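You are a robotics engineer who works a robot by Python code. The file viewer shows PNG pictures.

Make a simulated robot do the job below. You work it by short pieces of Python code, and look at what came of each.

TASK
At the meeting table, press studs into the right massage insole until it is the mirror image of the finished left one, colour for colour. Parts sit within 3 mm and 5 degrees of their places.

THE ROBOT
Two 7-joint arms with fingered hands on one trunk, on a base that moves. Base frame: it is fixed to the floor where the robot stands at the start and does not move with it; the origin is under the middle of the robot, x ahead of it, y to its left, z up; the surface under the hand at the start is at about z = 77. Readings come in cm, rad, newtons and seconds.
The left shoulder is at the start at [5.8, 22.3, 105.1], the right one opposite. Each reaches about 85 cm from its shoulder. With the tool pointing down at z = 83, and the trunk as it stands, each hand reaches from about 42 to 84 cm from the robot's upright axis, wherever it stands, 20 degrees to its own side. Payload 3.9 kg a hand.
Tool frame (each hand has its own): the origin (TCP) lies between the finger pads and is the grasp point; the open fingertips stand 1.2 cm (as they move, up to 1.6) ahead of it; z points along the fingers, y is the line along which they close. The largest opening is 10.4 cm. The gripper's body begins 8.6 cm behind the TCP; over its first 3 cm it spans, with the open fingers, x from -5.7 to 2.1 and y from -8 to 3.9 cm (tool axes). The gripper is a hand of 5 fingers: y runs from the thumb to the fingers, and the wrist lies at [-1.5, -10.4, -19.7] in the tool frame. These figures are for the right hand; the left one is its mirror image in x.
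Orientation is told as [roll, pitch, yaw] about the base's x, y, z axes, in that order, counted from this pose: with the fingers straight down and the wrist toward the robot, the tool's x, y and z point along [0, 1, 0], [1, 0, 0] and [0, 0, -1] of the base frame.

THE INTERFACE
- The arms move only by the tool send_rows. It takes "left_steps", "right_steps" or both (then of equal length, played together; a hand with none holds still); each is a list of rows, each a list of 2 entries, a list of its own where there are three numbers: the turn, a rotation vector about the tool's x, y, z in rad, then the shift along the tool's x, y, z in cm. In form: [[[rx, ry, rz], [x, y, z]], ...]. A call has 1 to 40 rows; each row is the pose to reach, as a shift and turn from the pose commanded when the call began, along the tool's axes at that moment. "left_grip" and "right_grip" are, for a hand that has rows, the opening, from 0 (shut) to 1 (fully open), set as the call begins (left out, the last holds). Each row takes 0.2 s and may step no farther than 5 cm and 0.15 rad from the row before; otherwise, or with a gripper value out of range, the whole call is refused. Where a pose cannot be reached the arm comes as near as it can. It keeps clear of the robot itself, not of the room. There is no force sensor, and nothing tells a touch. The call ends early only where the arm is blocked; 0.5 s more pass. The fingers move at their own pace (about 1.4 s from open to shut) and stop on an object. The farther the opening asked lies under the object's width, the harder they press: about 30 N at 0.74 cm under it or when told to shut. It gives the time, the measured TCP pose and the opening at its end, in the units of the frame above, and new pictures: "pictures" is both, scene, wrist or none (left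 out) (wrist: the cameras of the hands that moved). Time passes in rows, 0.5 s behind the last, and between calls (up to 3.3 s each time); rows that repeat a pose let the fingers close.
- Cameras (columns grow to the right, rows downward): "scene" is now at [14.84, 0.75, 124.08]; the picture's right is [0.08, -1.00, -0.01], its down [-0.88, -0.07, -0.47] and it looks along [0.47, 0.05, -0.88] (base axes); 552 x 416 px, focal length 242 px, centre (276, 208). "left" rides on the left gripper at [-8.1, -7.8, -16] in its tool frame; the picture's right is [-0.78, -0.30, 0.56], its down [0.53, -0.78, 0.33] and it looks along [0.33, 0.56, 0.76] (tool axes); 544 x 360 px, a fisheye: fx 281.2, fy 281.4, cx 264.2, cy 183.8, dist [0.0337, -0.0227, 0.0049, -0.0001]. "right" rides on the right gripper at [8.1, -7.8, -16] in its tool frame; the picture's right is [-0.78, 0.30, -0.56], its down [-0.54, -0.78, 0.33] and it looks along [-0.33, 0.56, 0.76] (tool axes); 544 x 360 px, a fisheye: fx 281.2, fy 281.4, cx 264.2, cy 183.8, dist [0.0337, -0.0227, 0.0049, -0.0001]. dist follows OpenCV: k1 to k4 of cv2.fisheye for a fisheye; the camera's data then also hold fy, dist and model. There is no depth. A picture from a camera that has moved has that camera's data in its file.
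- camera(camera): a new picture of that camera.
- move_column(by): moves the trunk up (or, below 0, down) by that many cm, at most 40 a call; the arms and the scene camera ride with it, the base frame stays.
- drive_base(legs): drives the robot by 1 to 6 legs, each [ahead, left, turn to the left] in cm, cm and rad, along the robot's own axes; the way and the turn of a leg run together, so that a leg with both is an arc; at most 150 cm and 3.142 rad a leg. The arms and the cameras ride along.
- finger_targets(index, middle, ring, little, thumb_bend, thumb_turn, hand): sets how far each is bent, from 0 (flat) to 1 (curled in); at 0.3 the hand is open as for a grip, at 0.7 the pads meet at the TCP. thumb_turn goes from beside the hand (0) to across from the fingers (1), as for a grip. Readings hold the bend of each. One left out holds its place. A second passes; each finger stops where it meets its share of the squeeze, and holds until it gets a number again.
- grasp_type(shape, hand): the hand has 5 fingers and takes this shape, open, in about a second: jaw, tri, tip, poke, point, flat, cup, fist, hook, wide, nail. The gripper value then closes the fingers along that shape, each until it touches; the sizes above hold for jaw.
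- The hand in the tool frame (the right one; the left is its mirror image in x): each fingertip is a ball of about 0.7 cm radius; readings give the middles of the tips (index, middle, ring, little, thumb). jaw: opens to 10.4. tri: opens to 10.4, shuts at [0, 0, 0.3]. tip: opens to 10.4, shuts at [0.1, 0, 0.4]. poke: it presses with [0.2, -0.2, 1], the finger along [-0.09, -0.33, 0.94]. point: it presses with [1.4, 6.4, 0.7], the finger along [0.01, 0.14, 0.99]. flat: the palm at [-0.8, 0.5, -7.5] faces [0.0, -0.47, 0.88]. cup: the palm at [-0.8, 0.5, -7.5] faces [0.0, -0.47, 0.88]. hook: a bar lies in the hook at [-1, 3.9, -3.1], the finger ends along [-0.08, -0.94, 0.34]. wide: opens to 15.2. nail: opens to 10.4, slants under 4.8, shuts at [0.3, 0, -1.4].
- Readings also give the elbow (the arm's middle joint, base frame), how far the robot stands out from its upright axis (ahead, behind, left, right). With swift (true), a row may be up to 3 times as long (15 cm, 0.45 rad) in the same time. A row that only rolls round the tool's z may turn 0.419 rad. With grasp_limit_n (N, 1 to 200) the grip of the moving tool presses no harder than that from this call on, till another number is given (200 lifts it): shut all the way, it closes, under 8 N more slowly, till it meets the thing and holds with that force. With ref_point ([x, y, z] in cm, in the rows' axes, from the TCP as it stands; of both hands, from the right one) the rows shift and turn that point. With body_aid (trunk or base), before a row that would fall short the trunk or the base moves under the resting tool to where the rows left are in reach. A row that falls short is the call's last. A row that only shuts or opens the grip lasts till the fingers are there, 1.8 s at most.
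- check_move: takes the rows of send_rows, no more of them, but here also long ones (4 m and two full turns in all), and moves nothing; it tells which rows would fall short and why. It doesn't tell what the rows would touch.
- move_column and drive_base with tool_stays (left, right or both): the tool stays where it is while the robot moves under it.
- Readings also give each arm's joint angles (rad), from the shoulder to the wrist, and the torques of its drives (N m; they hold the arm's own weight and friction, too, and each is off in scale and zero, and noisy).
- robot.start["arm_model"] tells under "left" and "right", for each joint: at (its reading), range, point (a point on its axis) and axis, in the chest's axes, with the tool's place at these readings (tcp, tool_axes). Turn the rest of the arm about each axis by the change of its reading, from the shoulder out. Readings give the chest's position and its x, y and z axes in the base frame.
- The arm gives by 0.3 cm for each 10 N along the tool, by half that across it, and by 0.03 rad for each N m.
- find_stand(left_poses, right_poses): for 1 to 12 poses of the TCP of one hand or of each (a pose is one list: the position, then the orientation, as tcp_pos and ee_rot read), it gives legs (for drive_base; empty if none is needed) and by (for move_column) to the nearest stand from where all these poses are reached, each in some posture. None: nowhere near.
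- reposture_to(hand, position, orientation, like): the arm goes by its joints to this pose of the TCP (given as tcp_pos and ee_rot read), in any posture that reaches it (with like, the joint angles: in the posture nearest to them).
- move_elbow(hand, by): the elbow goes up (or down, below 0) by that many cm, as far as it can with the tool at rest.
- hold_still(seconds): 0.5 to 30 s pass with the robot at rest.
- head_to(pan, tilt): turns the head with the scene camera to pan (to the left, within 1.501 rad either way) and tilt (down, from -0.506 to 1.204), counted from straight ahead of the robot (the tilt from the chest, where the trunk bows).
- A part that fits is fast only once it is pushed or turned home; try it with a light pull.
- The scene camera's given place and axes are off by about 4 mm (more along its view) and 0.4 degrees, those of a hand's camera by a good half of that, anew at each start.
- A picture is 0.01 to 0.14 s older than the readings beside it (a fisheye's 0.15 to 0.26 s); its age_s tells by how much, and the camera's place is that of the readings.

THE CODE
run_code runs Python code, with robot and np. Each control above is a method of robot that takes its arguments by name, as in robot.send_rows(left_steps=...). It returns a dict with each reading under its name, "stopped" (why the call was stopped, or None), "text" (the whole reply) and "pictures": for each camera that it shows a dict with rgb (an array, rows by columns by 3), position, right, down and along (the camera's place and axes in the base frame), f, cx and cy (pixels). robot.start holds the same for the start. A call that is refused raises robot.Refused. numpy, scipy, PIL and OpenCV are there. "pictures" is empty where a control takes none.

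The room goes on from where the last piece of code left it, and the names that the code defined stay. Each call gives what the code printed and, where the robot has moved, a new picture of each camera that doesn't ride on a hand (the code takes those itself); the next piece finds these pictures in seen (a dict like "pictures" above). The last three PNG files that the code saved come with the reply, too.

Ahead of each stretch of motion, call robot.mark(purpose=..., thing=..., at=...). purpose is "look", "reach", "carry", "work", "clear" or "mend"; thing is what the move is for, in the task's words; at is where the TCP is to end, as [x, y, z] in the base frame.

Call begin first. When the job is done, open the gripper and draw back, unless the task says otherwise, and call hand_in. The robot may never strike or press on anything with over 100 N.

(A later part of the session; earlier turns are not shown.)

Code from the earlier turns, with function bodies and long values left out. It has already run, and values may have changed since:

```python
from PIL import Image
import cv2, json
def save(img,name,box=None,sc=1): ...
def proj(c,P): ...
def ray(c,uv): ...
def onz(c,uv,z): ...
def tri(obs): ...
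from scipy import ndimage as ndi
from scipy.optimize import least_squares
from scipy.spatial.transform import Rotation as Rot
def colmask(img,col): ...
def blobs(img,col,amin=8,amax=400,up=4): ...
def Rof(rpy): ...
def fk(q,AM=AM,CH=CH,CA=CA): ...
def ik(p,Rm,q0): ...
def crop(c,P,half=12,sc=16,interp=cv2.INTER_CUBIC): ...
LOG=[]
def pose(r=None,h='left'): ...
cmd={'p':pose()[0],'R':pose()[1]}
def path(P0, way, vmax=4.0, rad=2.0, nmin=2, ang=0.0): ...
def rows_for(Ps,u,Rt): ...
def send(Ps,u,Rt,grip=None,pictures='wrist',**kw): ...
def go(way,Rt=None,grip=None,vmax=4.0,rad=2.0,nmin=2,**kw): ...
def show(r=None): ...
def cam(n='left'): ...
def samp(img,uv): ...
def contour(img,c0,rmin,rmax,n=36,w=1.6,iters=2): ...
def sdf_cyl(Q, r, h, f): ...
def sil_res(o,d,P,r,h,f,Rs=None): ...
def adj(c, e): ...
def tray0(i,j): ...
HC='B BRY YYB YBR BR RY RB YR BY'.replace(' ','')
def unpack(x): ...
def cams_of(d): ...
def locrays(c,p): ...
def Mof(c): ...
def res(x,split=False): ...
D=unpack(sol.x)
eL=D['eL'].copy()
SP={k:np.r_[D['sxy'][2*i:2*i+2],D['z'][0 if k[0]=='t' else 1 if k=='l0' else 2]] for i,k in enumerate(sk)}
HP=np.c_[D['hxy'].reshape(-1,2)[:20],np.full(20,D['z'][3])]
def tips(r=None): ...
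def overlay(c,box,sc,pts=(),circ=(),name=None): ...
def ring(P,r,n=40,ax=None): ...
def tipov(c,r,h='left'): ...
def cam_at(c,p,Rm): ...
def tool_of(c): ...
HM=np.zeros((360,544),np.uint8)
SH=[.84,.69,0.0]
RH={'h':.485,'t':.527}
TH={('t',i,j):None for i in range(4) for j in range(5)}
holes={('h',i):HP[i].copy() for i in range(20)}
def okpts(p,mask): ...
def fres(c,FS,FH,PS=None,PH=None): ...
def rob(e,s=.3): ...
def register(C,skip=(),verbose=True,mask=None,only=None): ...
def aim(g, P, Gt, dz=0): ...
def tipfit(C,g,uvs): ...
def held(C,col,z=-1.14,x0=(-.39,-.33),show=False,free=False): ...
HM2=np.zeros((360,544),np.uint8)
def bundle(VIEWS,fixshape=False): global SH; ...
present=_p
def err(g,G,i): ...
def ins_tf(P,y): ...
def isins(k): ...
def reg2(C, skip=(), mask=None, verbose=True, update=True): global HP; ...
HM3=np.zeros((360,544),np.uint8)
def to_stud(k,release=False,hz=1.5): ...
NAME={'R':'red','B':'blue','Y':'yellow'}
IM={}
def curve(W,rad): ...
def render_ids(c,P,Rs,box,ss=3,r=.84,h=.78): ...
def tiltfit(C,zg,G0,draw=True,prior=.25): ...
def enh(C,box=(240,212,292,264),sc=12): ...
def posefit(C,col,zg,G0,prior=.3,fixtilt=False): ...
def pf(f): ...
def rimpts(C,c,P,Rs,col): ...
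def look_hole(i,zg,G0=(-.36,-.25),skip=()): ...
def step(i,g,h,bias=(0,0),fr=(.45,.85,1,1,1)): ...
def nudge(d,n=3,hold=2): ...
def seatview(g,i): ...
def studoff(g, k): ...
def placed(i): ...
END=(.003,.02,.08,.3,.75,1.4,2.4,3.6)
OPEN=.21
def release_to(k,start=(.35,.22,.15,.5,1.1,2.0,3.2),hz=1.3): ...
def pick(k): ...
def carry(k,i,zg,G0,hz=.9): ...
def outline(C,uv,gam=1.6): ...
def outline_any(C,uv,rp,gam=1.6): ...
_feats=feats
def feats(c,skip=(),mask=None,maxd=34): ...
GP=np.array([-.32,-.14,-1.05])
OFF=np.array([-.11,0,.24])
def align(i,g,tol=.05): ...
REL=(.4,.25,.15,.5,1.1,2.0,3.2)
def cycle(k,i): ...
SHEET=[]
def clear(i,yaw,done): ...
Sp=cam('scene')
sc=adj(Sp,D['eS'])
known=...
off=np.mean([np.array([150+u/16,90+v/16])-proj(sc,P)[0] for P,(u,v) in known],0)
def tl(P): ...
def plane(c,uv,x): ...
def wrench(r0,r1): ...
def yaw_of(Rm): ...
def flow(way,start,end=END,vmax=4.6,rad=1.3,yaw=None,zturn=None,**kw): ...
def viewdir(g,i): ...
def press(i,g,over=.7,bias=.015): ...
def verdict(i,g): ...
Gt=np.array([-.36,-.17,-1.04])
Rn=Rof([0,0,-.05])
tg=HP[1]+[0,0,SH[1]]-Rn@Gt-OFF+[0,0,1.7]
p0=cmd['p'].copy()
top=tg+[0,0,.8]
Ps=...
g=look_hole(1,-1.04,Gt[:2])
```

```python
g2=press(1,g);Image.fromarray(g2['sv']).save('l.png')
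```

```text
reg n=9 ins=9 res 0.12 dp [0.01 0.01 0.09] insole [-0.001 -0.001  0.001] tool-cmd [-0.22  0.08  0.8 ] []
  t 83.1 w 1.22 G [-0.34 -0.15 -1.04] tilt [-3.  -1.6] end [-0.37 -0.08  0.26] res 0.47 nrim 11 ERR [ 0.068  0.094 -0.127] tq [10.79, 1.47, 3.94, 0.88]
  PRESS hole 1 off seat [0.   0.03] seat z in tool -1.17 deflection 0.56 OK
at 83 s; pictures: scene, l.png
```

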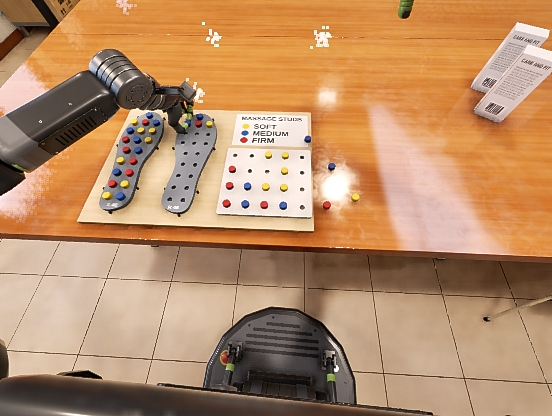

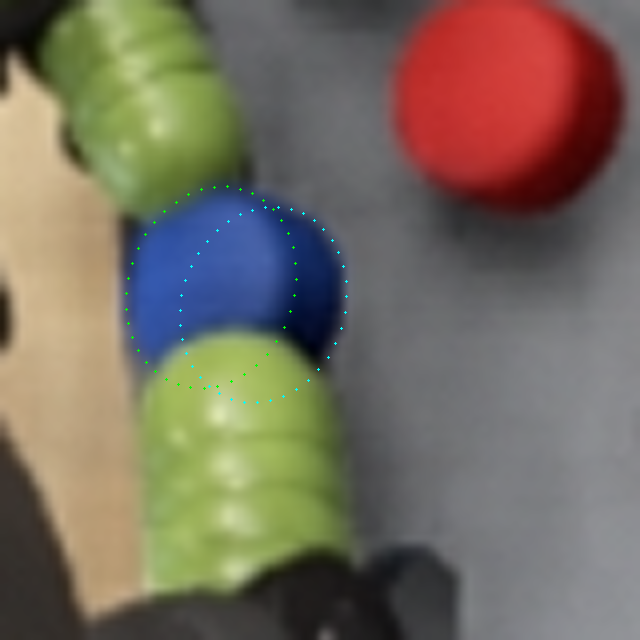

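```python
placed(1)
def lane(P,yaw,skip,extra=0.):
    u=np.array([np.cos(yaw),np.sin(yaw)]);c=9
    for k,(col,Q) in present.items():
        if k==skip: continue
        d=Q[:2]-P[:2]
        for s,L,w in ((1,3.4+extra*1.3,.68),(-1,3.6+extra*.7,.82)):
            t=np.clip(d@u*s,1.3,L);c=min(c,np.linalg.norm(d-u*s*t)-.84-w)
    return c
def pickyaw(k,y1,y2):
    ys=[y for y in np.arange(-1.4,.81,.02) if lane(SP[k],y,k,.55)>.45]
    return min(ys,key=lambda y:max(abs(y-y1),abs(y-y2)))
_send=send
def send(Ps,u,Rt,grip=None,pictures='none',**kw):
    if np.linalg.norm(Ps[-1]-cmd['p'])>4:
        t=robot.check_move(left_steps=rows_for(Ps,u,Rt))['text'];assert t.startswith('every row'),t
    r=_send(Ps,u,Rt,grip,pictures,**kw);assert not r['stopped'];return r
def release_to(k,yaw,start=REL,hz=1.4):
    Rn=Rof([0,0,yaw]);tg=SP[k]-Rn@GP+[0,0,hz]-OFF;p0=cmd['p'].copy();zc=max(tg[2]+1.9,81.8)
    robot.mark(purpose='reach',thing=NAME[present[k][0]]+' stud',at=np.round(SP[k]-Rn@GP,1).tolist())
    return flow([[*p0[:2],zc],[*tg[:2],zc],tg],start=start,yaw=yaw,grip=OPEN,zturn=80.1)
def pick(k):
    g=reg2(cam(),mask=HM3);IM['hover']=g;Rn=cmd['R']
    tg=aim(g,SP[k],GP);assert np.linalg.norm((tg-cmd['p'])[:2])<.5 and g['res']<.3,tg-cmd['p']
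    p0=cmd['p'];r=send([p0+(tg-p0)*[a,a,b] for a,b in((.7,.25),(1,.65),(1,.92),(1,.99),(1,1))],np.ones(5),Rn)
    g=reg2(cam(),skip=(k,),mask=HM3,verbose=False);d=aim(g,SP[k],GP)-cmd['p'];print('  down: left to go',np.round(d,2))
    assert np.abs(d).max()<.3
    d=np.where(np.abs(d)>.1,d*.6,0) if d[2]<.06 else np.r_[np.where(np.abs(d[:2])>.1,d[:2]*.6,0),d[2]]
    r=send([cmd['p']+d]*4,np.ones(4),Rn,grip=0,grasp_limit_n=10)
    C=cam();g=reg2(C,skip=(k,),mask=HM2,verbose=False);IM['grip']=g
    Gm=g['R'].T@(SP[k]-g['p']);f=posefit(C,present[k][0],Gm[2],held(C,present[k][0],z=Gm[2],x0=Gm[:2])[0],prior=.05);g['im']=f['im']
    print('  grip t',r['time_s'],'w',r['left_gripper_width'],'map',np.round(Gm,2),pf(f),'tq',r['left_joint torques'][:4])
    assert .6<r['left_gripper_width']<1.6 and Gm[2]>-1.19
    return Gm[2]-.03,f['mid'][:2]
def carry(k,i,zg,G0,yaw,hz=1.7):
    col=present[k][0];assert col==HC[i],(col,HC[i])
    seat=HP[i]+[0,0,SH[1]]-Rof([0,0,yaw])@np.r_[G0,zg]
    robot.mark(purpose='carry',thing=NAME[col]+' stud',at=np.round(seat,1).tolist())
    tg=seat+[0,0,hz]-OFF;p0=cmd['p'];zc=tg[2]+1.7
    r=flow([[*p0[:2],zc],[*tg[:2],zc],tg],start=(.3,.8,1.3,2.2,3.4),yaw=yaw,zturn=80.3)
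    del present[k]
    if k[0]=='t': holes['t',int(k[1]),int(k[2])]=TH['t',int(k[1]),int(k[2])]
    return look_hole(i,zg,G0)
def align(i,g):
    assert np.linalg.norm(g['e'][:2])<.5 and np.abs(g['f']['tl']).max()<7
    g['e']=g['e']-[0,.5*(g['p'][1]-cmd['p'][1]),0]   # the sideways overshoot dies away by itself
    step(i,g,.75,fr=(.35,.75,.95,1,1));g=look_hole(i,g['G'][2],g['G'][:2])
    if np.linalg.norm(g['e'][:2])>.1:
        g['e']=g['e']*[.8,.8,1];step(i,g,.6,fr=(.7,1,1,1));g=look_hole(i,g['G'][2],g['G'][:2])
    return g
def cycle(k,i,yaw):
    yp=pickyaw(k,yaw_of(cmd['R']),yaw);print('==',k,'->',i,HC[i],'pick yaw %.2f'%yp,'lane at hole %.2f'%lane(HP[i],yaw,None))
    assert present[k][0]==HC[i] and lane(HP[i],yaw,None)>.1
    release_to(k,yp);zg,G0=pick(k);g=carry(k,i,zg,G0,yaw);return finish(i,g)
def finish(i,g):
    g=align(i,g);g2=press(i,g);IM['g']=g
    SHEET.append(np.hstack([cv2.resize(IM['grip']['im'],(400,400)),cv2.resize(g['im'],(400,400)),cv2.resize(g2['sv'],(400,400)),cv2.resize(g2['C']['rgb'],(604,400))]))
    Image.fromarray(np.vstack(SHEET[-3:])).save('l.png')
    assert g2['ok'];placed(i);return g2
SHEET=[]
g2=cycle('t02',5,-1.35)
```

```text
== t02 -> 5 Y pick yaw -0.70 lane at hole 0.83
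  reg n=19 ins=0 res 0.14 dp [-0.08 -0.08  0.06] insole [0. 0. 0.] tool-cmd [-0.15 -0.08  0.2 ] []
  down: left to go [-0.06 -0.1  -0.03]
  grip t 89.9 w 1.05 map [-0.47 -0.29 -1.07] G [-0.49 -0.22 -1.07] tilt [-0.6 -1.8] end [-0.53 -0.21  0.23] res 0.35 nrim 11 tq [15.51, 1.23, 6.77, 1.86]
  reg n=23 ins=13 res 0.15 dp [-0.03 -0.12 -0.02] insole [ 0.027  0.031 -0.001] tool-cmd [-0.14 -0.04  0.23] []
  t 93.0 w 1.05 G [-0.54 -0.25 -1.1 ] tilt [-2.2 -0.7] end [-0.55 -0.2   0.2 ] res 0.13 nrim 11 ERR [-0.097 -0.058  1.694] tq [16.8, 2.32, 6.15, 1.9]
  reg n=21 ins=11 res 0.13 dp [-0.   -0.13  0.16] insole [-0.002  0.01   0.   ] tool-cmd [-0.03 -0.15  0.34] []
  t 94.2 w 1.05 G [-0.55 -0.24 -1.1 ] tilt [-0.6  0.5] end [-0.53 -0.23  0.2 ] res 0.15 nrim 10 ERR [ 0.109 -0.144  0.852] tq [16.62, 3.53, 6.44, 1.96]
  reg n=21 ins=11 res 0.13 dp [-0.06 -0.23  0.09] insole [ 0.003  0.003 -0.   ] tool-cmd [-0.14 -0.14  0.29] []
  t 95.1 w 1.07 G [-0.56 -0.24 -1.1 ] tilt [-0.7  0.4] end [-0.55 -0.23  0.2 ] res 0.15 nrim 10 ERR [-0.107 -0.026  0.549] tq [17.28, 3.21, 6.13, 1.8]
  reg n=20 ins=11 res 0.15 dp [-0.02 -0.07  0.05] insole [-0.007  0.006  0.   ] tool-cmd [-0.15 -0.11  0.9 ] []
  t 96.5 w 1.24 G [-0.53 -0.2  -1.1 ] tilt [ 0.8 -0.4] end [-0.54 -0.21  0.2 ] res 0.17 nrim 10 ERR [ 0.043 -0.004 -0.083] tq [12.2, 1.59, 3.46, 1.76]
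  PRESS hole 5 off seat [-0.01  0.03] seat z in tool -1.18 deflection 0.66 OK
at 96 s; pictures: scene, l.png
```

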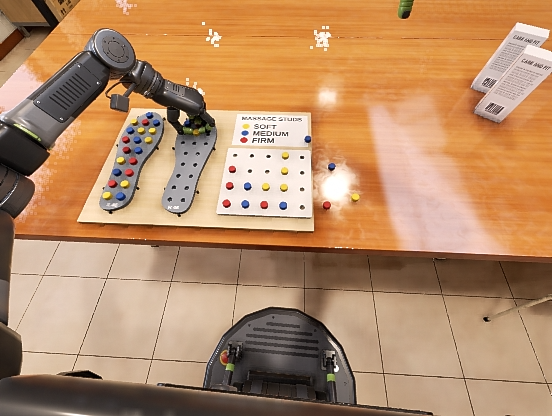

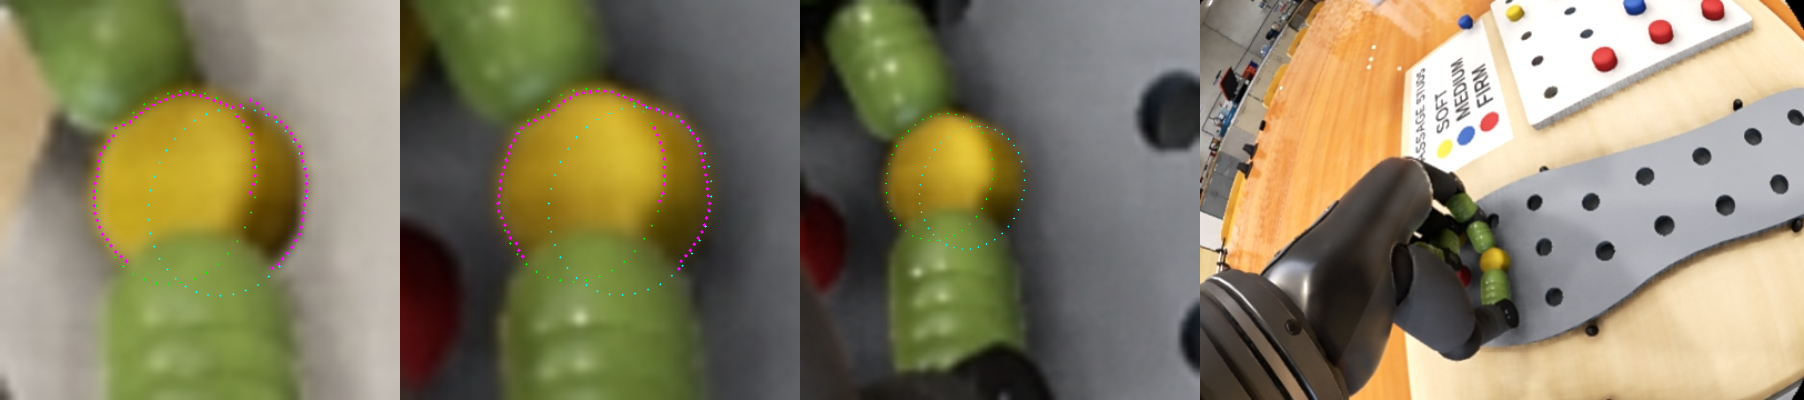

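```python
for k in ('t03','t13','t22','t23'): print(k,pickyaw(k,-1.35,.78))
g2=cycle('t03',4,.77)
```

```text
t03 -0.4599999999999991
t13 -0.4599999999999991
t22 -0.4599999999999991
t23 -0.4599999999999991
== t03 -> 4 Y pick yaw -0.46 lane at hole 0.44
  reg n=11 ins=0 res 0.14 dp [ 0.13 -0.09  0.2 ] insole [0. 0. 0.] tool-cmd [-0.06  0.04  0.24] []
  down: left to go [-0.1  -0.1   0.06]
  grip t 103.6 w 1.2 map [-0.24 -0.12 -1.02] G [-0.33 -0.16 -1.02] tilt [-1.2 -1.7] end [-0.37 -0.13  0.28] res 0.23 nrim 10 tq [15.5, 0.39, 6.37, 1.94]
  reg n=9 ins=9 res 0.18 dp [-0.04  0.01 -0.02] insole [ 0.004 -0.001 -0.001] tool-cmd [-0.26  0.15  0.22] []
  t 106.9 w 1.17 G [-0.42 -0.19 -1.05] tilt [-0.2  0.2] end [-0.41 -0.19  0.25] res 0.21 nrim 5 ERR [-0.132  0.077  1.682] tq [15.89, 2.22, 6.48, 1.65]
  reg n=8 ins=8 res 0.17 dp [-0.09  0.11 -0.01] insole [ 0.01  -0.012 -0.   ] tool-cmd [-0.22  0.13  0.28] []
  t 108.0 w 1.17 G [-0.4  -0.19 -1.05] tilt [0.1 0. ] end [-0.4  -0.19  0.25] res 0.23 nrim 8 ERR [0.026 0.079 0.806] tq [16.06, 2.46, 6.34, 1.6]
  reg n=8 ins=8 res 0.20 dp [-0.18  0.06  0.08] insole [ 0.02  -0.007 -0.   ] tool-cmd [-0.22  0.13  0.91] []
  t 109.3 w 1.24 G [-0.37 -0.16 -1.05] tilt [-0.3 -0.2] end [-0.37 -0.15  0.25] res 0.26 nrim 9 ERR [-0.031  0.067 -0.071] tq [10.85, 1.35, 3.67, 0.81]
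  PRESS hole 4 off seat [-0.03  0.02] seat z in tool -1.12 deflection 0.67 OK
at 109 s; pictures: scene, l.png
```

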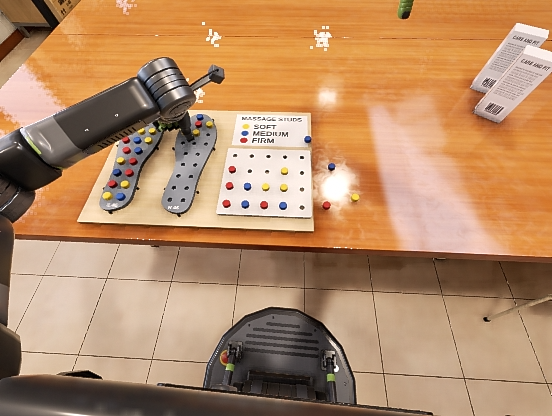

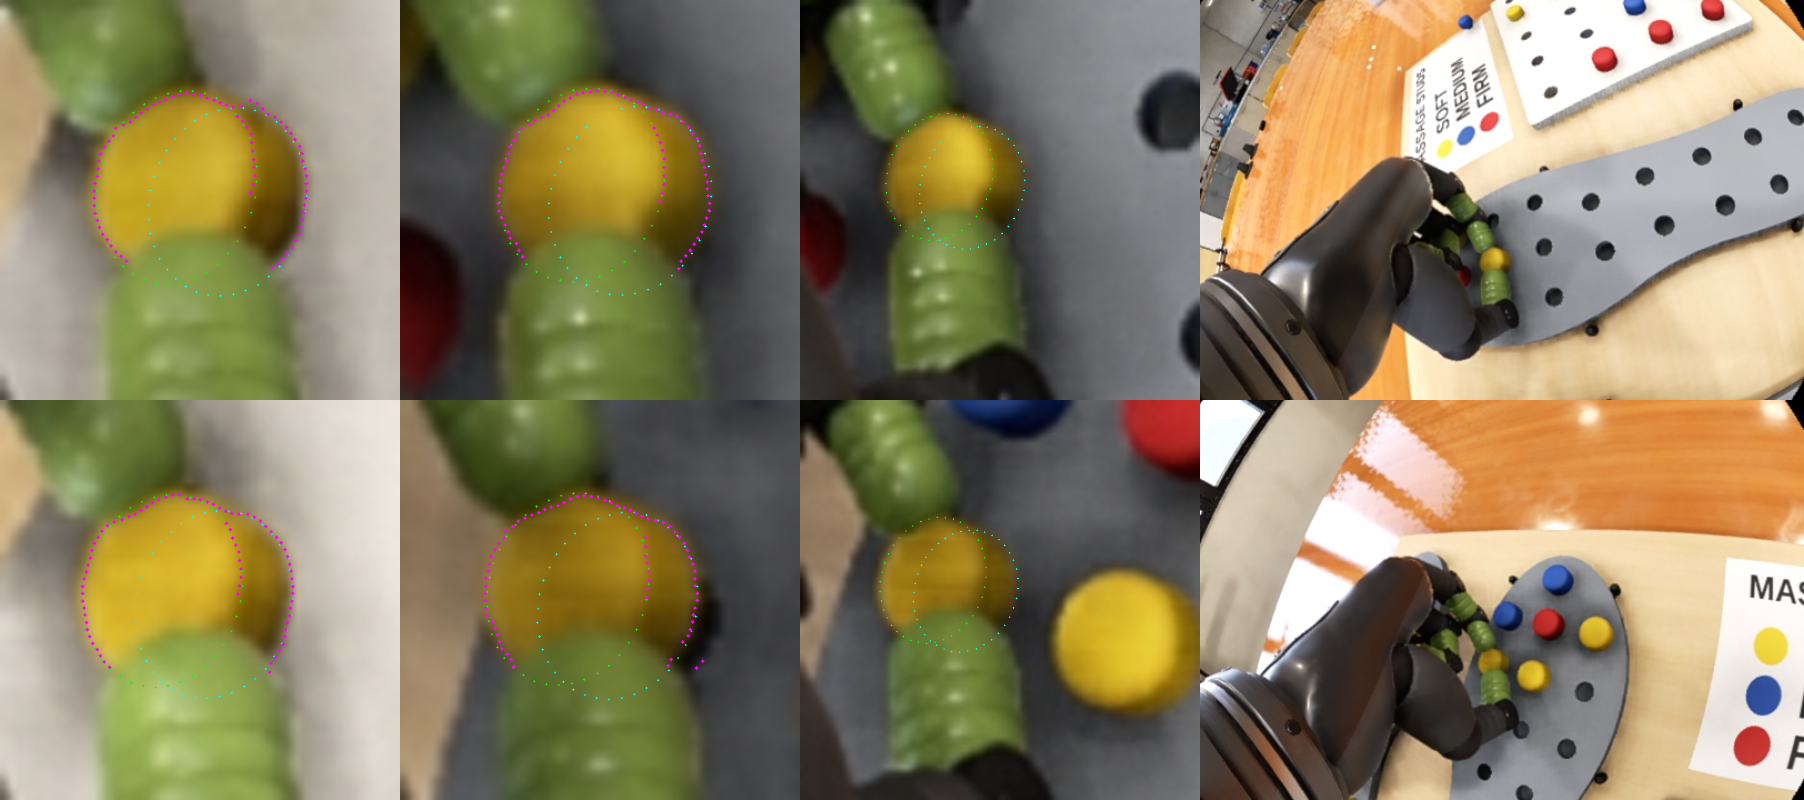

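```python
def freestud(g,k,mask=HM3):
    c=g['c'];col,P=present[k];P=P.copy()
    for it in range(3):
        uv=proj(c,P-[0,0,.39])[0];rp=.87*281/np.linalg.norm(P-c['position'])
        if it==0:
            yy,xx=np.mgrid[:360,:544]+.5;m=colmask(c['rgb'],col)&(np.hypot(xx-uv[0],yy-uv[1])<rp*1.5);uv=np.array([xx[m].mean(),yy[m].mean()])
        p=outline_any(c,uv,rp);d=p-uv;o=samp(c['rgb'].astype(float),p+2.2*d/np.linalg.norm(d,axis=1)[:,None])
        thumb=(o[:,1]>o[:,0]*1.02)&(o[:,1]>o[:,2]*1.2)&(d[:,1]>0);p=p[~thumb];dl=locrays(c,p)@Mof(c)
        s=least_squares(lambda x:np.r_[rob(sil_res(c['position'],dl,P+[x[0],x[1],0],*SH)*rp/.87-x[2],.6 if it==0 else .3),x[2]/.15],np.zeros(3),x_scale=.1)
        P=P+[s.x[0],s.x[1],0]
    uv=proj(c,P-[0,0,.39])[0];box=(int(uv[0])-40,int(uv[1])-40,int(uv[0])+40,int(uv[1])+40)
    freestud.im=overlay(c,box,6,[(ring(P,.83),(0,255,0)),(ring(P-[0,0,SH[1]],.84),(0,255,255))])
    return P
def down_loose(k):
    g=reg2(cam(),skip=(k,),mask=HM3);P=freestud(g,k);print('  stud moved on the map by',np.round(P-SP[k],2));ims=[freestud.im];Rn=cmd['R']
    assert np.linalg.norm(P-SP[k])<.35
    tg=aim(g,P,GP);p0=cmd['p'];assert np.linalg.norm((tg-p0)[:2])<.6
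    send([p0+(tg-p0)*[a,a,b] for a,b in((.7,.25),(1,.65),(1,.92),(1,.99),(1,1))],np.ones(5),Rn)
    g=reg2(cam(),skip=(k,),mask=HM3);P=freestud(g,k);ims.append(freestud.im);Gm=g['R'].T@(P-g['p']);print('  stud in tool',np.round(Gm,2),np.round(P-SP[k],2))
    Image.fromarray(np.hstack(ims)).save('l.png');save(g['C']['rgb'],'a.png',None,2)
    return g,P,Gm
GP=np.array([-.33,-.16,-1.06])
release_to('l0',-.3);g,P,Gm=down_loose('l0')
```

```text
reg n=2 ins=0 res 0.15 dp [0.02 0.02 0.14] insole [0. 0. 0.] tool-cmd [-0.16  0.    0.22] []
code56:7: RuntimeWarning: Mean of empty slice.
  yy,xx=np.mgrid[:360,:544]+.5;m=colmask(c['rgb'],col)&(np.hypot(xx-uv[0],yy-uv[1])<rp*1.5);uv=np.array([xx[m].mean(),yy[m].mean()])
numpy/_core/_methods.py:144: RuntimeWarning: invalid value encountered in scalar divide
  ret = ret.dtype.type(ret / rcount)
Traceback (most recent call last):
  File "code56", line 24, in <module>
    release_to('l0',-.3);g,P,Gm=down_loose('l0')
                                ~~~~~~~~~~^^^^^^
  File "code56", line 16, in down_loose
    g=reg2(cam(),skip=(k,),mask=HM3);P=freestud(g,k);print('  stud moved on the map by',np.round(P-SP[k],2));ims=[freestud.im];Rn=cmd['R']
                                       ~~~~~~~~^^^^^
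  File "code56", line 8, in freestud
    p=outline_any(c,uv,rp);d=p-uv;o=samp(c['rgb'].astype(float),p+2.2*d/np.linalg.norm(d,axis=1)[:,None])
  File "code47", line 12, in outline_any
    al=np.clip((pg[lo:hi+1]-pg[lo])@dd/(dd@dd),0,1);re=rr[lo]+(1-al).sum()*.1-.05;i0=int(round((re-r0)*10))
                                                                                         ~~~~~^^^^^^^^^^^^
ValueError: cannot convert float NaN to integer
at 114 s; pictures: scene
```

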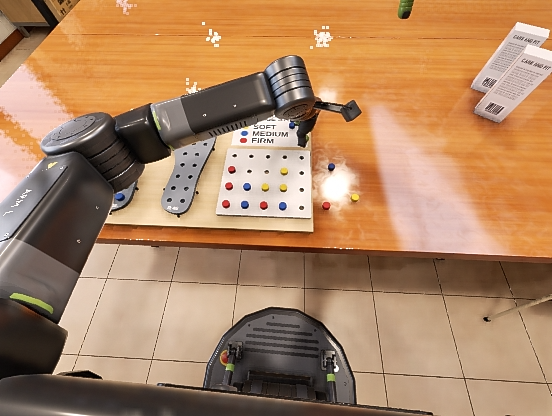

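```python
show();C=cam();save(C['rgb'],'l.png',None,2.5);save(cam('scene')['rgb'],'a.png',(220,90,370,190),9)
Rc=cam('right');save(Rc['rgb'],'r.png',None,2)
```

```text
t 113.6 cmd [59.44 -2.34 79.61] pos [59.2, -2.54, 79.65] rot [0.003, 0.0, -0.297] w 2.2 tips [-0.26, 1.79, -1.43] [-0.3, -1.78, -1.6] chest [2.05, -0.03, 105.83]
at 114 s; pictures: l.png, a.png, r.png
```

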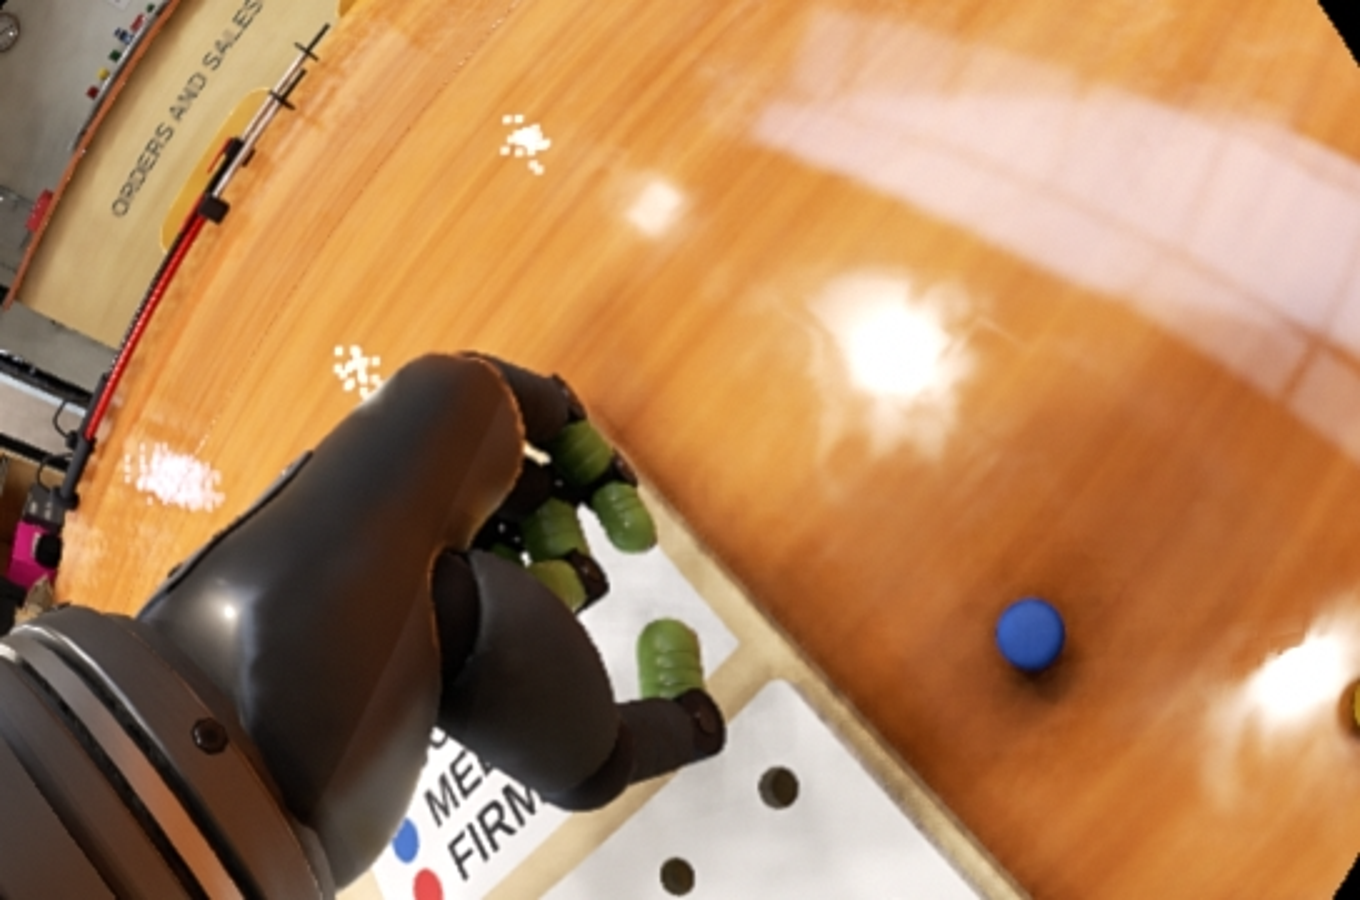

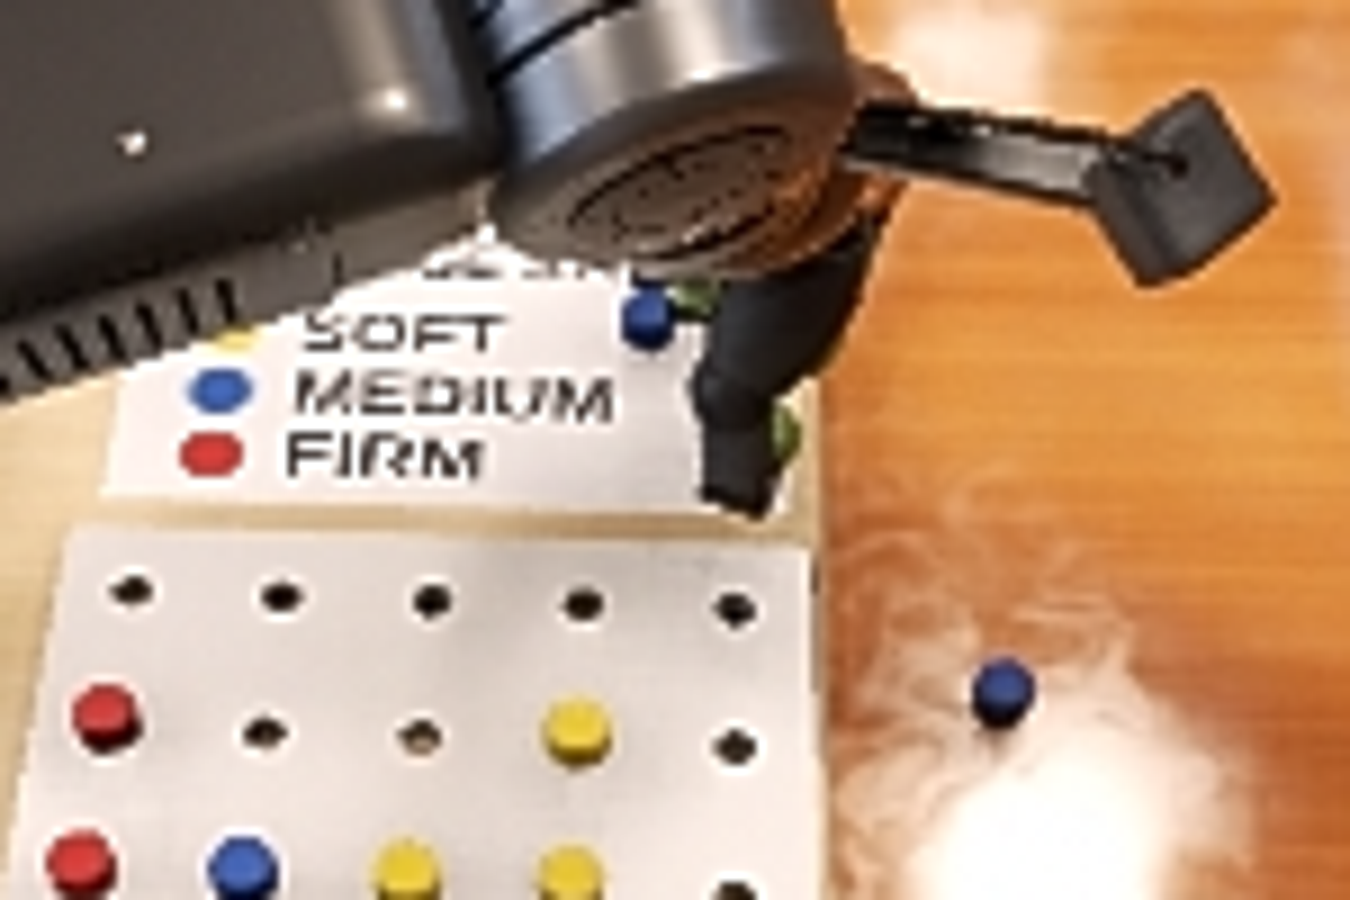

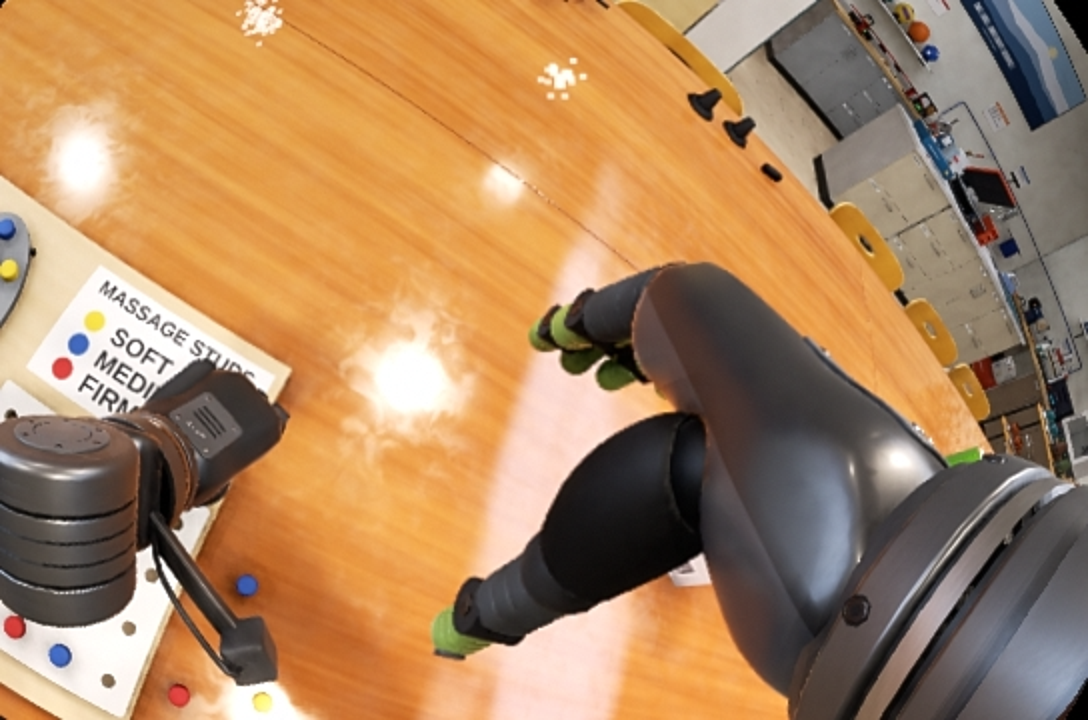

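```python
def scene_cam():
    Sp=cam('scene');sc=adj(Sp,D['eS']);b=blobs(Sp['rgb'],'K',amin=3,amax=30);offs=[]
    for k,P in holes.items():
        if k[0]!='t': continue
        uv=proj(sc,P)[0];d=np.linalg.norm(b[:,:2]-uv,axis=1)
        if d.min()<2: offs.append(b[d.argmin(),:2]-uv)
    o=np.median(offs,0);sc['cx']+=o[0];sc['cy']+=o[1];return sc
def scene_stud(sc,col,P,rad=8):
    uv=proj(sc,P-[0,0,.39])[0];b=blobs(sc['rgb'],col,amin=8,amax=120);d=np.linalg.norm(b[:,:2]-uv,axis=1)
    if d.min()>rad: return None
    p,w=contour(sc['rgb'],b[d.argmin(),:2],2.2,5.2);Q=onz(sc,p.mean(0),P[2]-.39)[0]+[0,0,.39];dl=ray(sc,p)
    s=least_squares(lambda x:rob(sil_res(sc['position'],dl,Q+[x[0],x[1],0],*SH)*4),np.zeros(2),x_scale=.1)
    return Q+[*s.x,0]
sc=scene_cam()
for k in present:
    if k[0]in'lt' and k!='l0':
        Q=scene_stud(sc,present[k][0],SP[k]);print(k,None if Q is None else np.round(Q-SP[k],2))
Q0=scene_stud(sc,'B',onz(sc,[292,125.5],79.12)[0]+[0,0,.39]);print(Q0)
overlay(sc,(277,112,307,138),30,[(ring(Q0,.84),(0,255,0)),(ring(Q0-[0,0,.776],.84),(0,255,255))],name='a.png')
print([np.round(l[1]['left_tcp_pos'],1) for l in LOG[-2:]])
```

```text
t10 [0.01 0.04 0.  ]
t13 [-0.09 -0.    0.  ]
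t20 [-0.02  0.    0.  ]
t21 [-0.01  0.    0.  ]
t22 [-0.06 -0.02  0.  ]
t23 [-0.04 -0.    0.  ]
t30 [-0.02  0.01  0.  ]
t31 [-0.02 -0.01  0.  ]
t32 [-0.03 -0.03  0.  ]
t33 [-0.03 -0.01  0.  ]
l1 [-0.1  -0.01  0.  ]
l2 [-0.08 -0.03  0.  ]
l3 [-0.04  0.02  0.  ]
[63.52657882  1.35235133 79.51      ]
[array([58.7, 28.4, 78.5]), array([59.2, -2.5, 79.6])]
at 114 s; pictures: a.png
```

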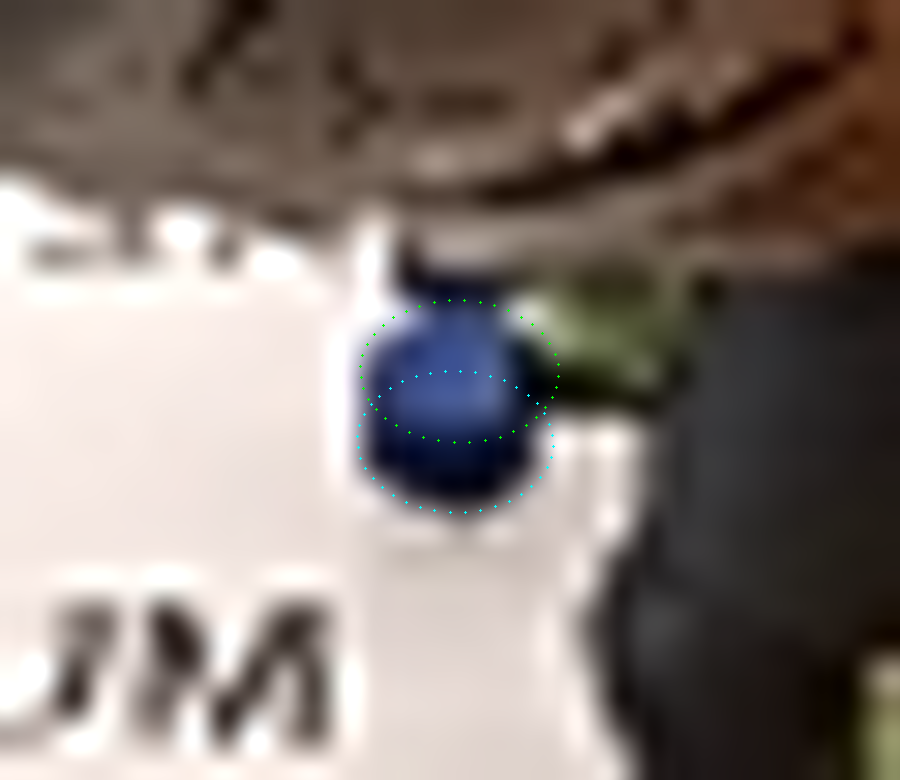

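```python
SP['l0']=Q0+[.03,0,0];present['l0']=('B',SP['l0'].copy())
Rn=Rof([0,0,-.55]);tg=SP['l0']-Rn@GP+[0,0,1.6]-OFF;p0=cmd['p'].copy()
robot.mark(purpose='reach',thing='blue stud',at=np.round(SP['l0']-Rn@GP,1).tolist())
flow([[*p0[:2],81.0],[*tg[:2],81.0],tg],start=(.6,1.3,2.2),yaw=-.55,zturn=79)
C=cam();g=reg2(C,skip=('l0',),mask=HM3);save(C['rgb'],'a.png',None,2)
P=freestud(g,'l0');print(P-SP['l0']);Image.fromarray(freestud.im).save('l.png')
```

```text
reg n=3 ins=0 res 0.54 dp [ 0.1  -0.23 -0.09] insole [0. 0. 0.] tool-cmd [-0.08 -0.2   0.05] [('l1', 1.06), (('t', 1, 4), 0.99)]
[ 0.05004437 -0.16893801  0.        ]
at 116 s; pictures: scene, a.png, l.png
```

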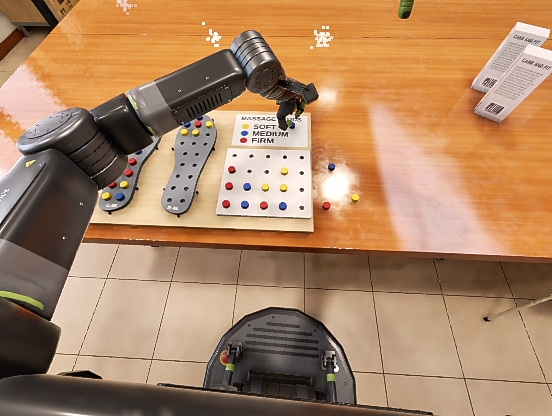

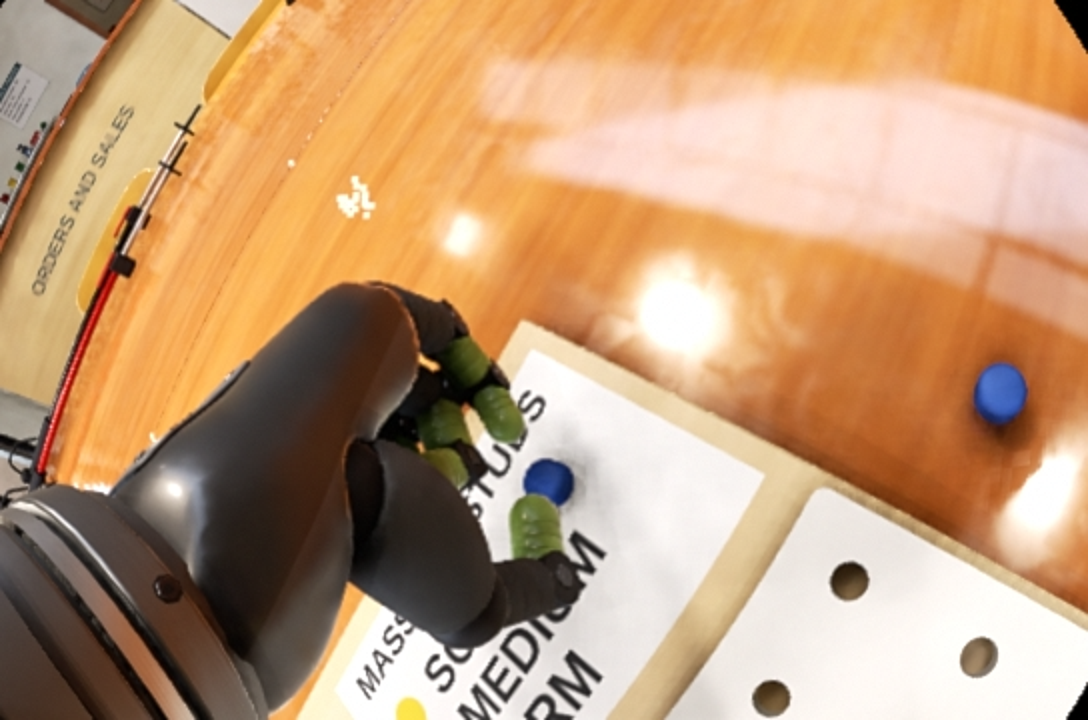

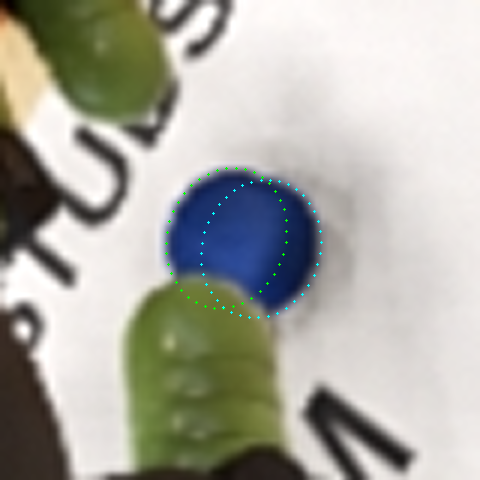

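```python
def hole_outline(C,uv,rp):
    g=C['rgb'].astype(float).mean(2);a=np.radians(np.arange(0,360,12.));rr=np.arange(rp*.3,rp*1.5+2.5,.1);pts=[]
    for it in range(2):
        pts=[]
        for di in np.c_[np.cos(a),np.sin(a)]:
            q=uv+di*rr[:,None];pr=ndi.map_coordinates(g,[q[:,1]-.5,q[:,0]-.5],order=1,mode='nearest');bg=pr[-10:].mean();idx=np.nonzero(pr<.82*bg)[0]
            if not len(idx): continue
            i0=idx[-1]-3;lo,hi=max(i0-16,0),min(i0+16,len(rr)-1)
            if pr[hi]-pr[lo]<15: continue
            al=np.clip((pr[lo:hi+1]-pr[lo])/(pr[hi]-pr[lo]),0,1);pts.append(uv+di*(rr[lo]+(1-al).sum()*.1-.05))
        pts=np.array(pts).reshape(-1,2)
        if len(pts)<20: return None
        uv=(pts.max(0)+pts.min(0))/2
    return pts
def feats(c,skip=(),mask=None,maxd=34):
    mask=HM if mask is None else mask
    FS,FH=_feats(c,tuple(skip)+tuple(k for k in present if k[0]in'pl')+tuple(k for k in holes if k[0]=='t'),mask,maxd)
    for k,(col,P) in present.items():
        if k[0] not in 'pl' or k in skip or np.linalg.norm(P-c['position'])>maxd: continue
        uv=proj(c,P-[0,0,.39])[0];rp=.87*c['f']/np.linalg.norm(P-c['position'])
        if okpts(proj(c,ring(P-[0,0,.39],.9,12)),mask).mean()<.7: continue
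        p=outline_any(c,uv,rp)
        if len(p): p=p[okpts(p,mask)]
        if len(p)>20: FS.append((k,p))
    for k,P in holes.items():
        if k[0]!='t' or k in skip or np.linalg.norm(P-c['position'])>maxd or not okpts(proj(c,ring(P,.9,12)),mask).all(): continue
        p=hole_outline(c,proj(c,P)[0],RH['t']*c['f']/np.linalg.norm(P-c['position']))
        if p is not None: FH.append((k,p))
    return FS,FH
g=reg2(C,skip=('l0',),mask=HM3)
ov=[(ring(P_,RH['t']),(255,0,0)) for k,P_ in holes.items() if k[0]=='t']+[(ring(SP['l1'],.84),(0,255,0))]
im=overlay(g['c'],(360,160,544,360),5,ov)
for k,p in g['FS']+g['FH']:
    for q in p: cv2.circle(im,(int((q[0]-360)*5),int((q[1]-160)*5)),2,(255,0,255),-1)
Image.fromarray(im).save('a.png');print([k for k,_ in g['FS']+g['FH']])
P=freestud(g,'l0');print(P-SP['l0'],np.round(g['R'].T@(P-g['p']),2))
```

```text
reg n=3 ins=0 res 0.42 dp [ 0.1  -0.2  -0.04] insole [0. 0. 0.] tool-cmd [-0.08 -0.17  0.09] [('l1', 0.49), (('t', 1, 4), 0.73)]
['l1', ('t', 0, 4), ('t', 1, 4)]
[ 0.07980651 -0.1284016   0.        ] [-0.27 -0.14  0.39]
at 116 s; pictures: a.png
```

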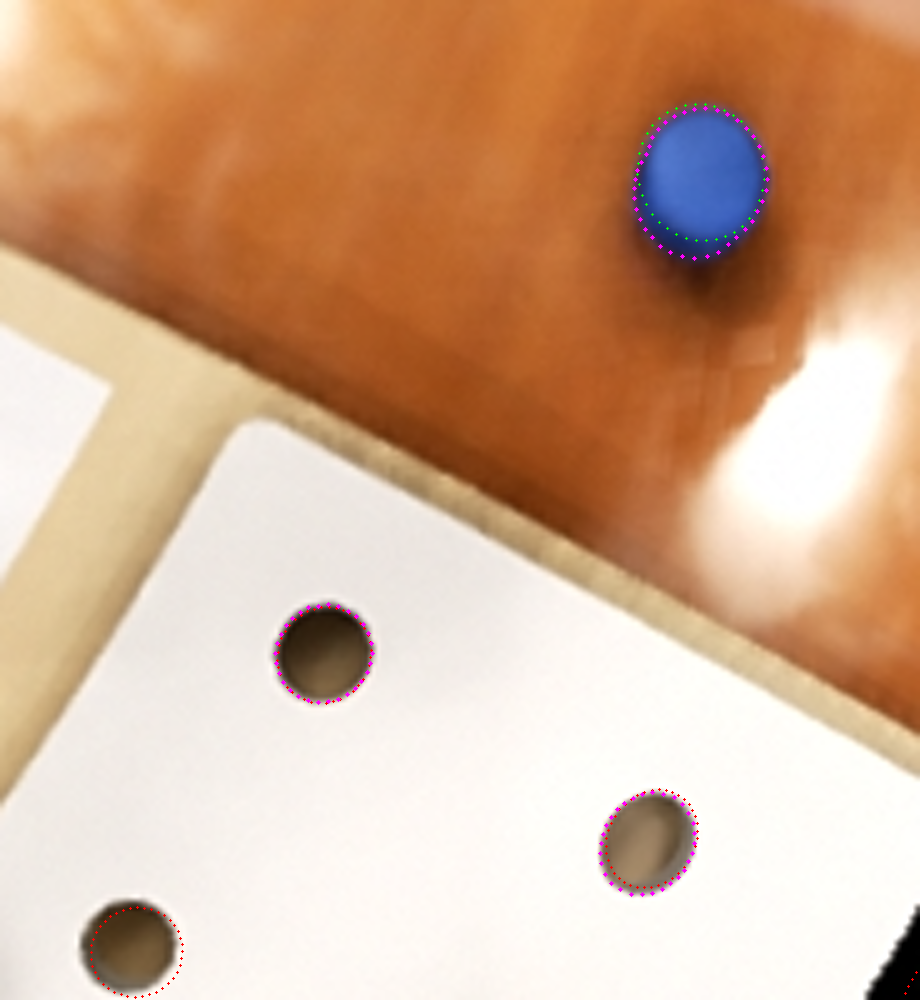

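```python
def reg3(C,skip=(),mask=HM3,free=True):
    c=adj(C,eL);p0,Rm0=tool_of(c);x=np.zeros(8)
    for rep in range(3):
        FS,FH=feats(c,skip,mask)
        for k,P in holes.items():
            if k[0]=='t' and k not in dict(FH) and okpts(proj(c,ring(P,.6,12)),mask).all() and np.linalg.norm(P-c['position'])<34:
                p=hole_outline(c,proj(c,P)[0],RH['t']*281/np.linalg.norm(P-c['position']))
                if p is not None: FH.append((k,p))
        LS=[(k,locrays(C,p)) for k,p in FS];LH=[(k,locrays(C,p)) for k,p in FH]
        def mk(x): return cam_at(C,p0+x[:3],Rot.from_rotvec(x[3:6]).as_matrix()@Rm0)
        def rs(x):
            o=fres(mk(x),LS,LH);return [e-x[6] for e in o[:len(LS)]]+[e-x[7] for e in o[len(LS):]]+[np.zeros(1)]
        def f(x): return np.r_[rob(np.concatenate(rs(x)),1.)*1.0,(x[:3]-[-.05,-.05,.07])/.11,x[3:6]/.003,x[6:8]/.3,(p0+x[:3]-cmd['p']-OFF)/[.1,.1,.06]*free]
        x=least_squares(f,x,x_scale=[.1]*3+[.004]*3+[.1,.1]).x;c=mk(x)
    p,Rm=tool_of(c);o=rs(x)
    print('  reg3',[(k,round(float(np.median(np.abs(e))),2)) for (k,_),e in zip(FS+FH,o)],'dp',np.round(x[:3],2),'dr',np.round(x[3:6],3),'tool-cmd',np.round(p-cmd['p'],2))
    return dict(c=c,p=p,R=Rm,C=C,res=np.median(np.abs(np.concatenate(o))))
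g=reg3(C,skip=('l0',));P=freestud(g,'l0');print(P-SP['l0'],np.round(g['R'].T@(P-g['p']),2))
g_=reg3(C,skip=('l0','l1'),free=False)
```

```text
reg3 [('l1', 0.34), (('t', 0, 4), 0.32), (('t', 1, 4), 0.52)] dp [ 0.09 -0.18  0.04] dr [ 0.002 -0.003  0.014] tool-cmd [-0.09 -0.15  0.18]
[ 0.12816566 -0.08703458  0.        ] [-0.22 -0.1   0.48]
  reg3 [(('t', 0, 4), 0.41), (('t', 1, 4), 0.66)] dp [ 0.09 -0.26 -0.01] dr [-0.    -0.001  0.007] tool-cmd [-0.09 -0.23  0.13]
at 116 s; pictures: none, as the robot has not moved
```

```python
def down_loose(k):
    g=reg3(cam(),skip=(k,));P=freestud(g,k);print('  stud moved on the map by',np.round(P-SP[k],2));ims=[freestud.im];Rn=cmd['R']
    assert np.linalg.norm(P-SP[k])<.4
    tg=aim(g,P,GP);p0=cmd['p'];assert np.linalg.norm((tg-p0)[:2])<.6
    send([p0+(tg-p0)*[a,a,b] for a,b in((.7,.25),(1,.65),(1,.92),(1,.99),(1,1))],np.ones(5),Rn)
    g=reg3(cam(),skip=(k,));P=freestud(g,k);ims.append(freestud.im);Gm=g['R'].T@(P-g['p']);print('  stud in tool',np.round(Gm,2),np.round(P-SP[k],2))
    Image.fromarray(np.hstack(ims)).save('l.png')
    return g,P,Gm
g,P,Gm=down_loose('l0')
```

```text
reg3 [('l1', 0.34), (('t', 0, 4), 0.32), (('t', 1, 4), 0.51)] dp [ 0.09 -0.18  0.04] dr [ 0.002 -0.003  0.014] tool-cmd [-0.09 -0.15  0.18]
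  stud moved on the map by [ 0.13 -0.09  0.  ]
  reg3 [('l1', 0.17), (('t', 0, 4), 0.16), (('t', 1, 4), 0.15)] dp [-0.   -0.07  0.11] dr [ 0.    -0.    -0.003] tool-cmd [-0.05 -0.04  0.21]
  stud in tool [-0.43 -0.31 -1.02] [-0.01  0.02  0.  ]
at 117 s; pictures: scene, l.png
```

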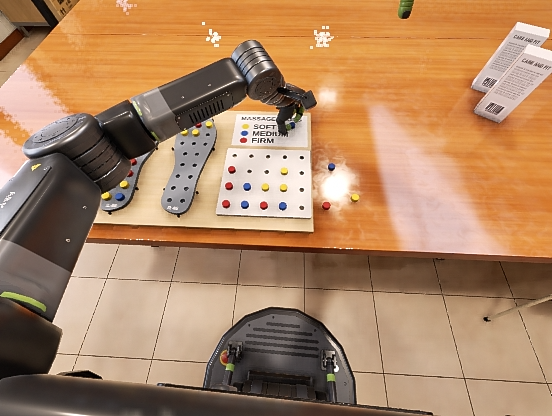

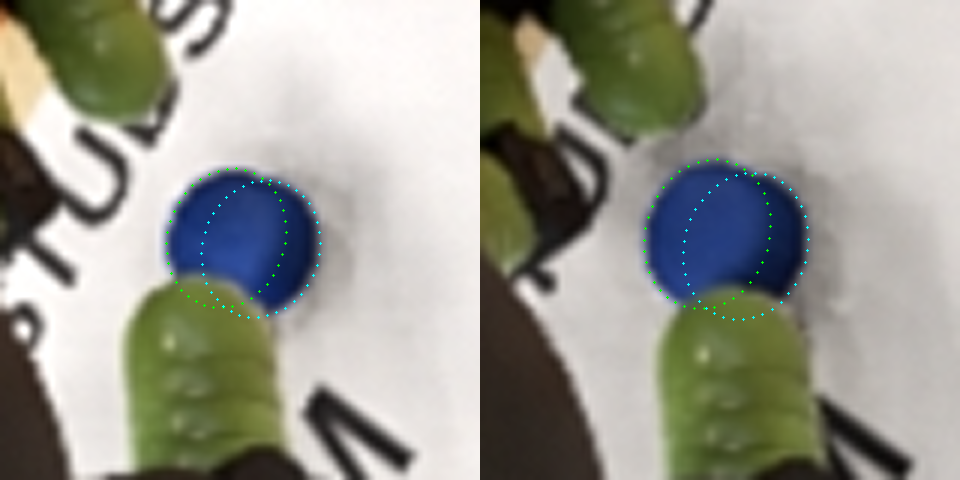

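```python
def close_loose(k,g,P):
    d=aim(g,P,GP)-cmd['p'];assert np.abs(d).max()<.3
    d=np.r_[d[:2]*.85 if np.linalg.norm(d[:2])>.08 else [0,0],max(d[2],0)]
    r=send([cmd['p']+d]*6,np.ones(6),cmd['R'],grip=0,grasp_limit_n=7)
    C=cam();g=reg3(C,skip=(k,),mask=HM2);IM['grip']=g;col=present[k][0]
    Gm=g['R'].T@(P-g['p']);G0=held(C,col,z=Gm[2],x0=Gm[:2])[0];f=posefit(C,col,Gm[2],G0,prior=.3);print('  free tilt fit',pf(f));f=posefit(C,col,Gm[2],G0,prior=.05);g['im']=f['im']
    print('  grip t',r['time_s'],'w',r['left_gripper_width'],'map',np.round(Gm,2),pf(f),'tq',r['left_joint torques'][:4])
    assert .6<r['left_gripper_width']<1.6
    return Gm[2]-.03,f['mid'][:2]
zg,G0=close_loose('l0',g,P)
Image.fromarray(np.hstack([IM['grip']['im'],overlay(IM['grip']['c'],(240,212,292,264),10)])).save('l.png')
```

```text
reg3 [('l1', 0.17), (('t', 0, 4), 0.16), (('t', 1, 4), 0.15)] dp [ 0.05 -0.13  0.2 ] dr [ 0.     0.    -0.002] tool-cmd [-0.11 -0.05  0.19]
  free tilt fit G [-0.33 -0.25 -1.04] tilt [-7.   2.2] end [-0.28 -0.09  0.25] res 0.15 nrim 11
  grip t 119.2 w 1.25 map [-0.31 -0.14 -1.05] G [-0.34 -0.23 -1.05] tilt [-3.6  2.5] end [-0.28 -0.15  0.25] res 0.18 nrim 10 tq [17.06, 0.72, 5.8, 1.91]
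at 119 s; pictures: scene, l.png
```

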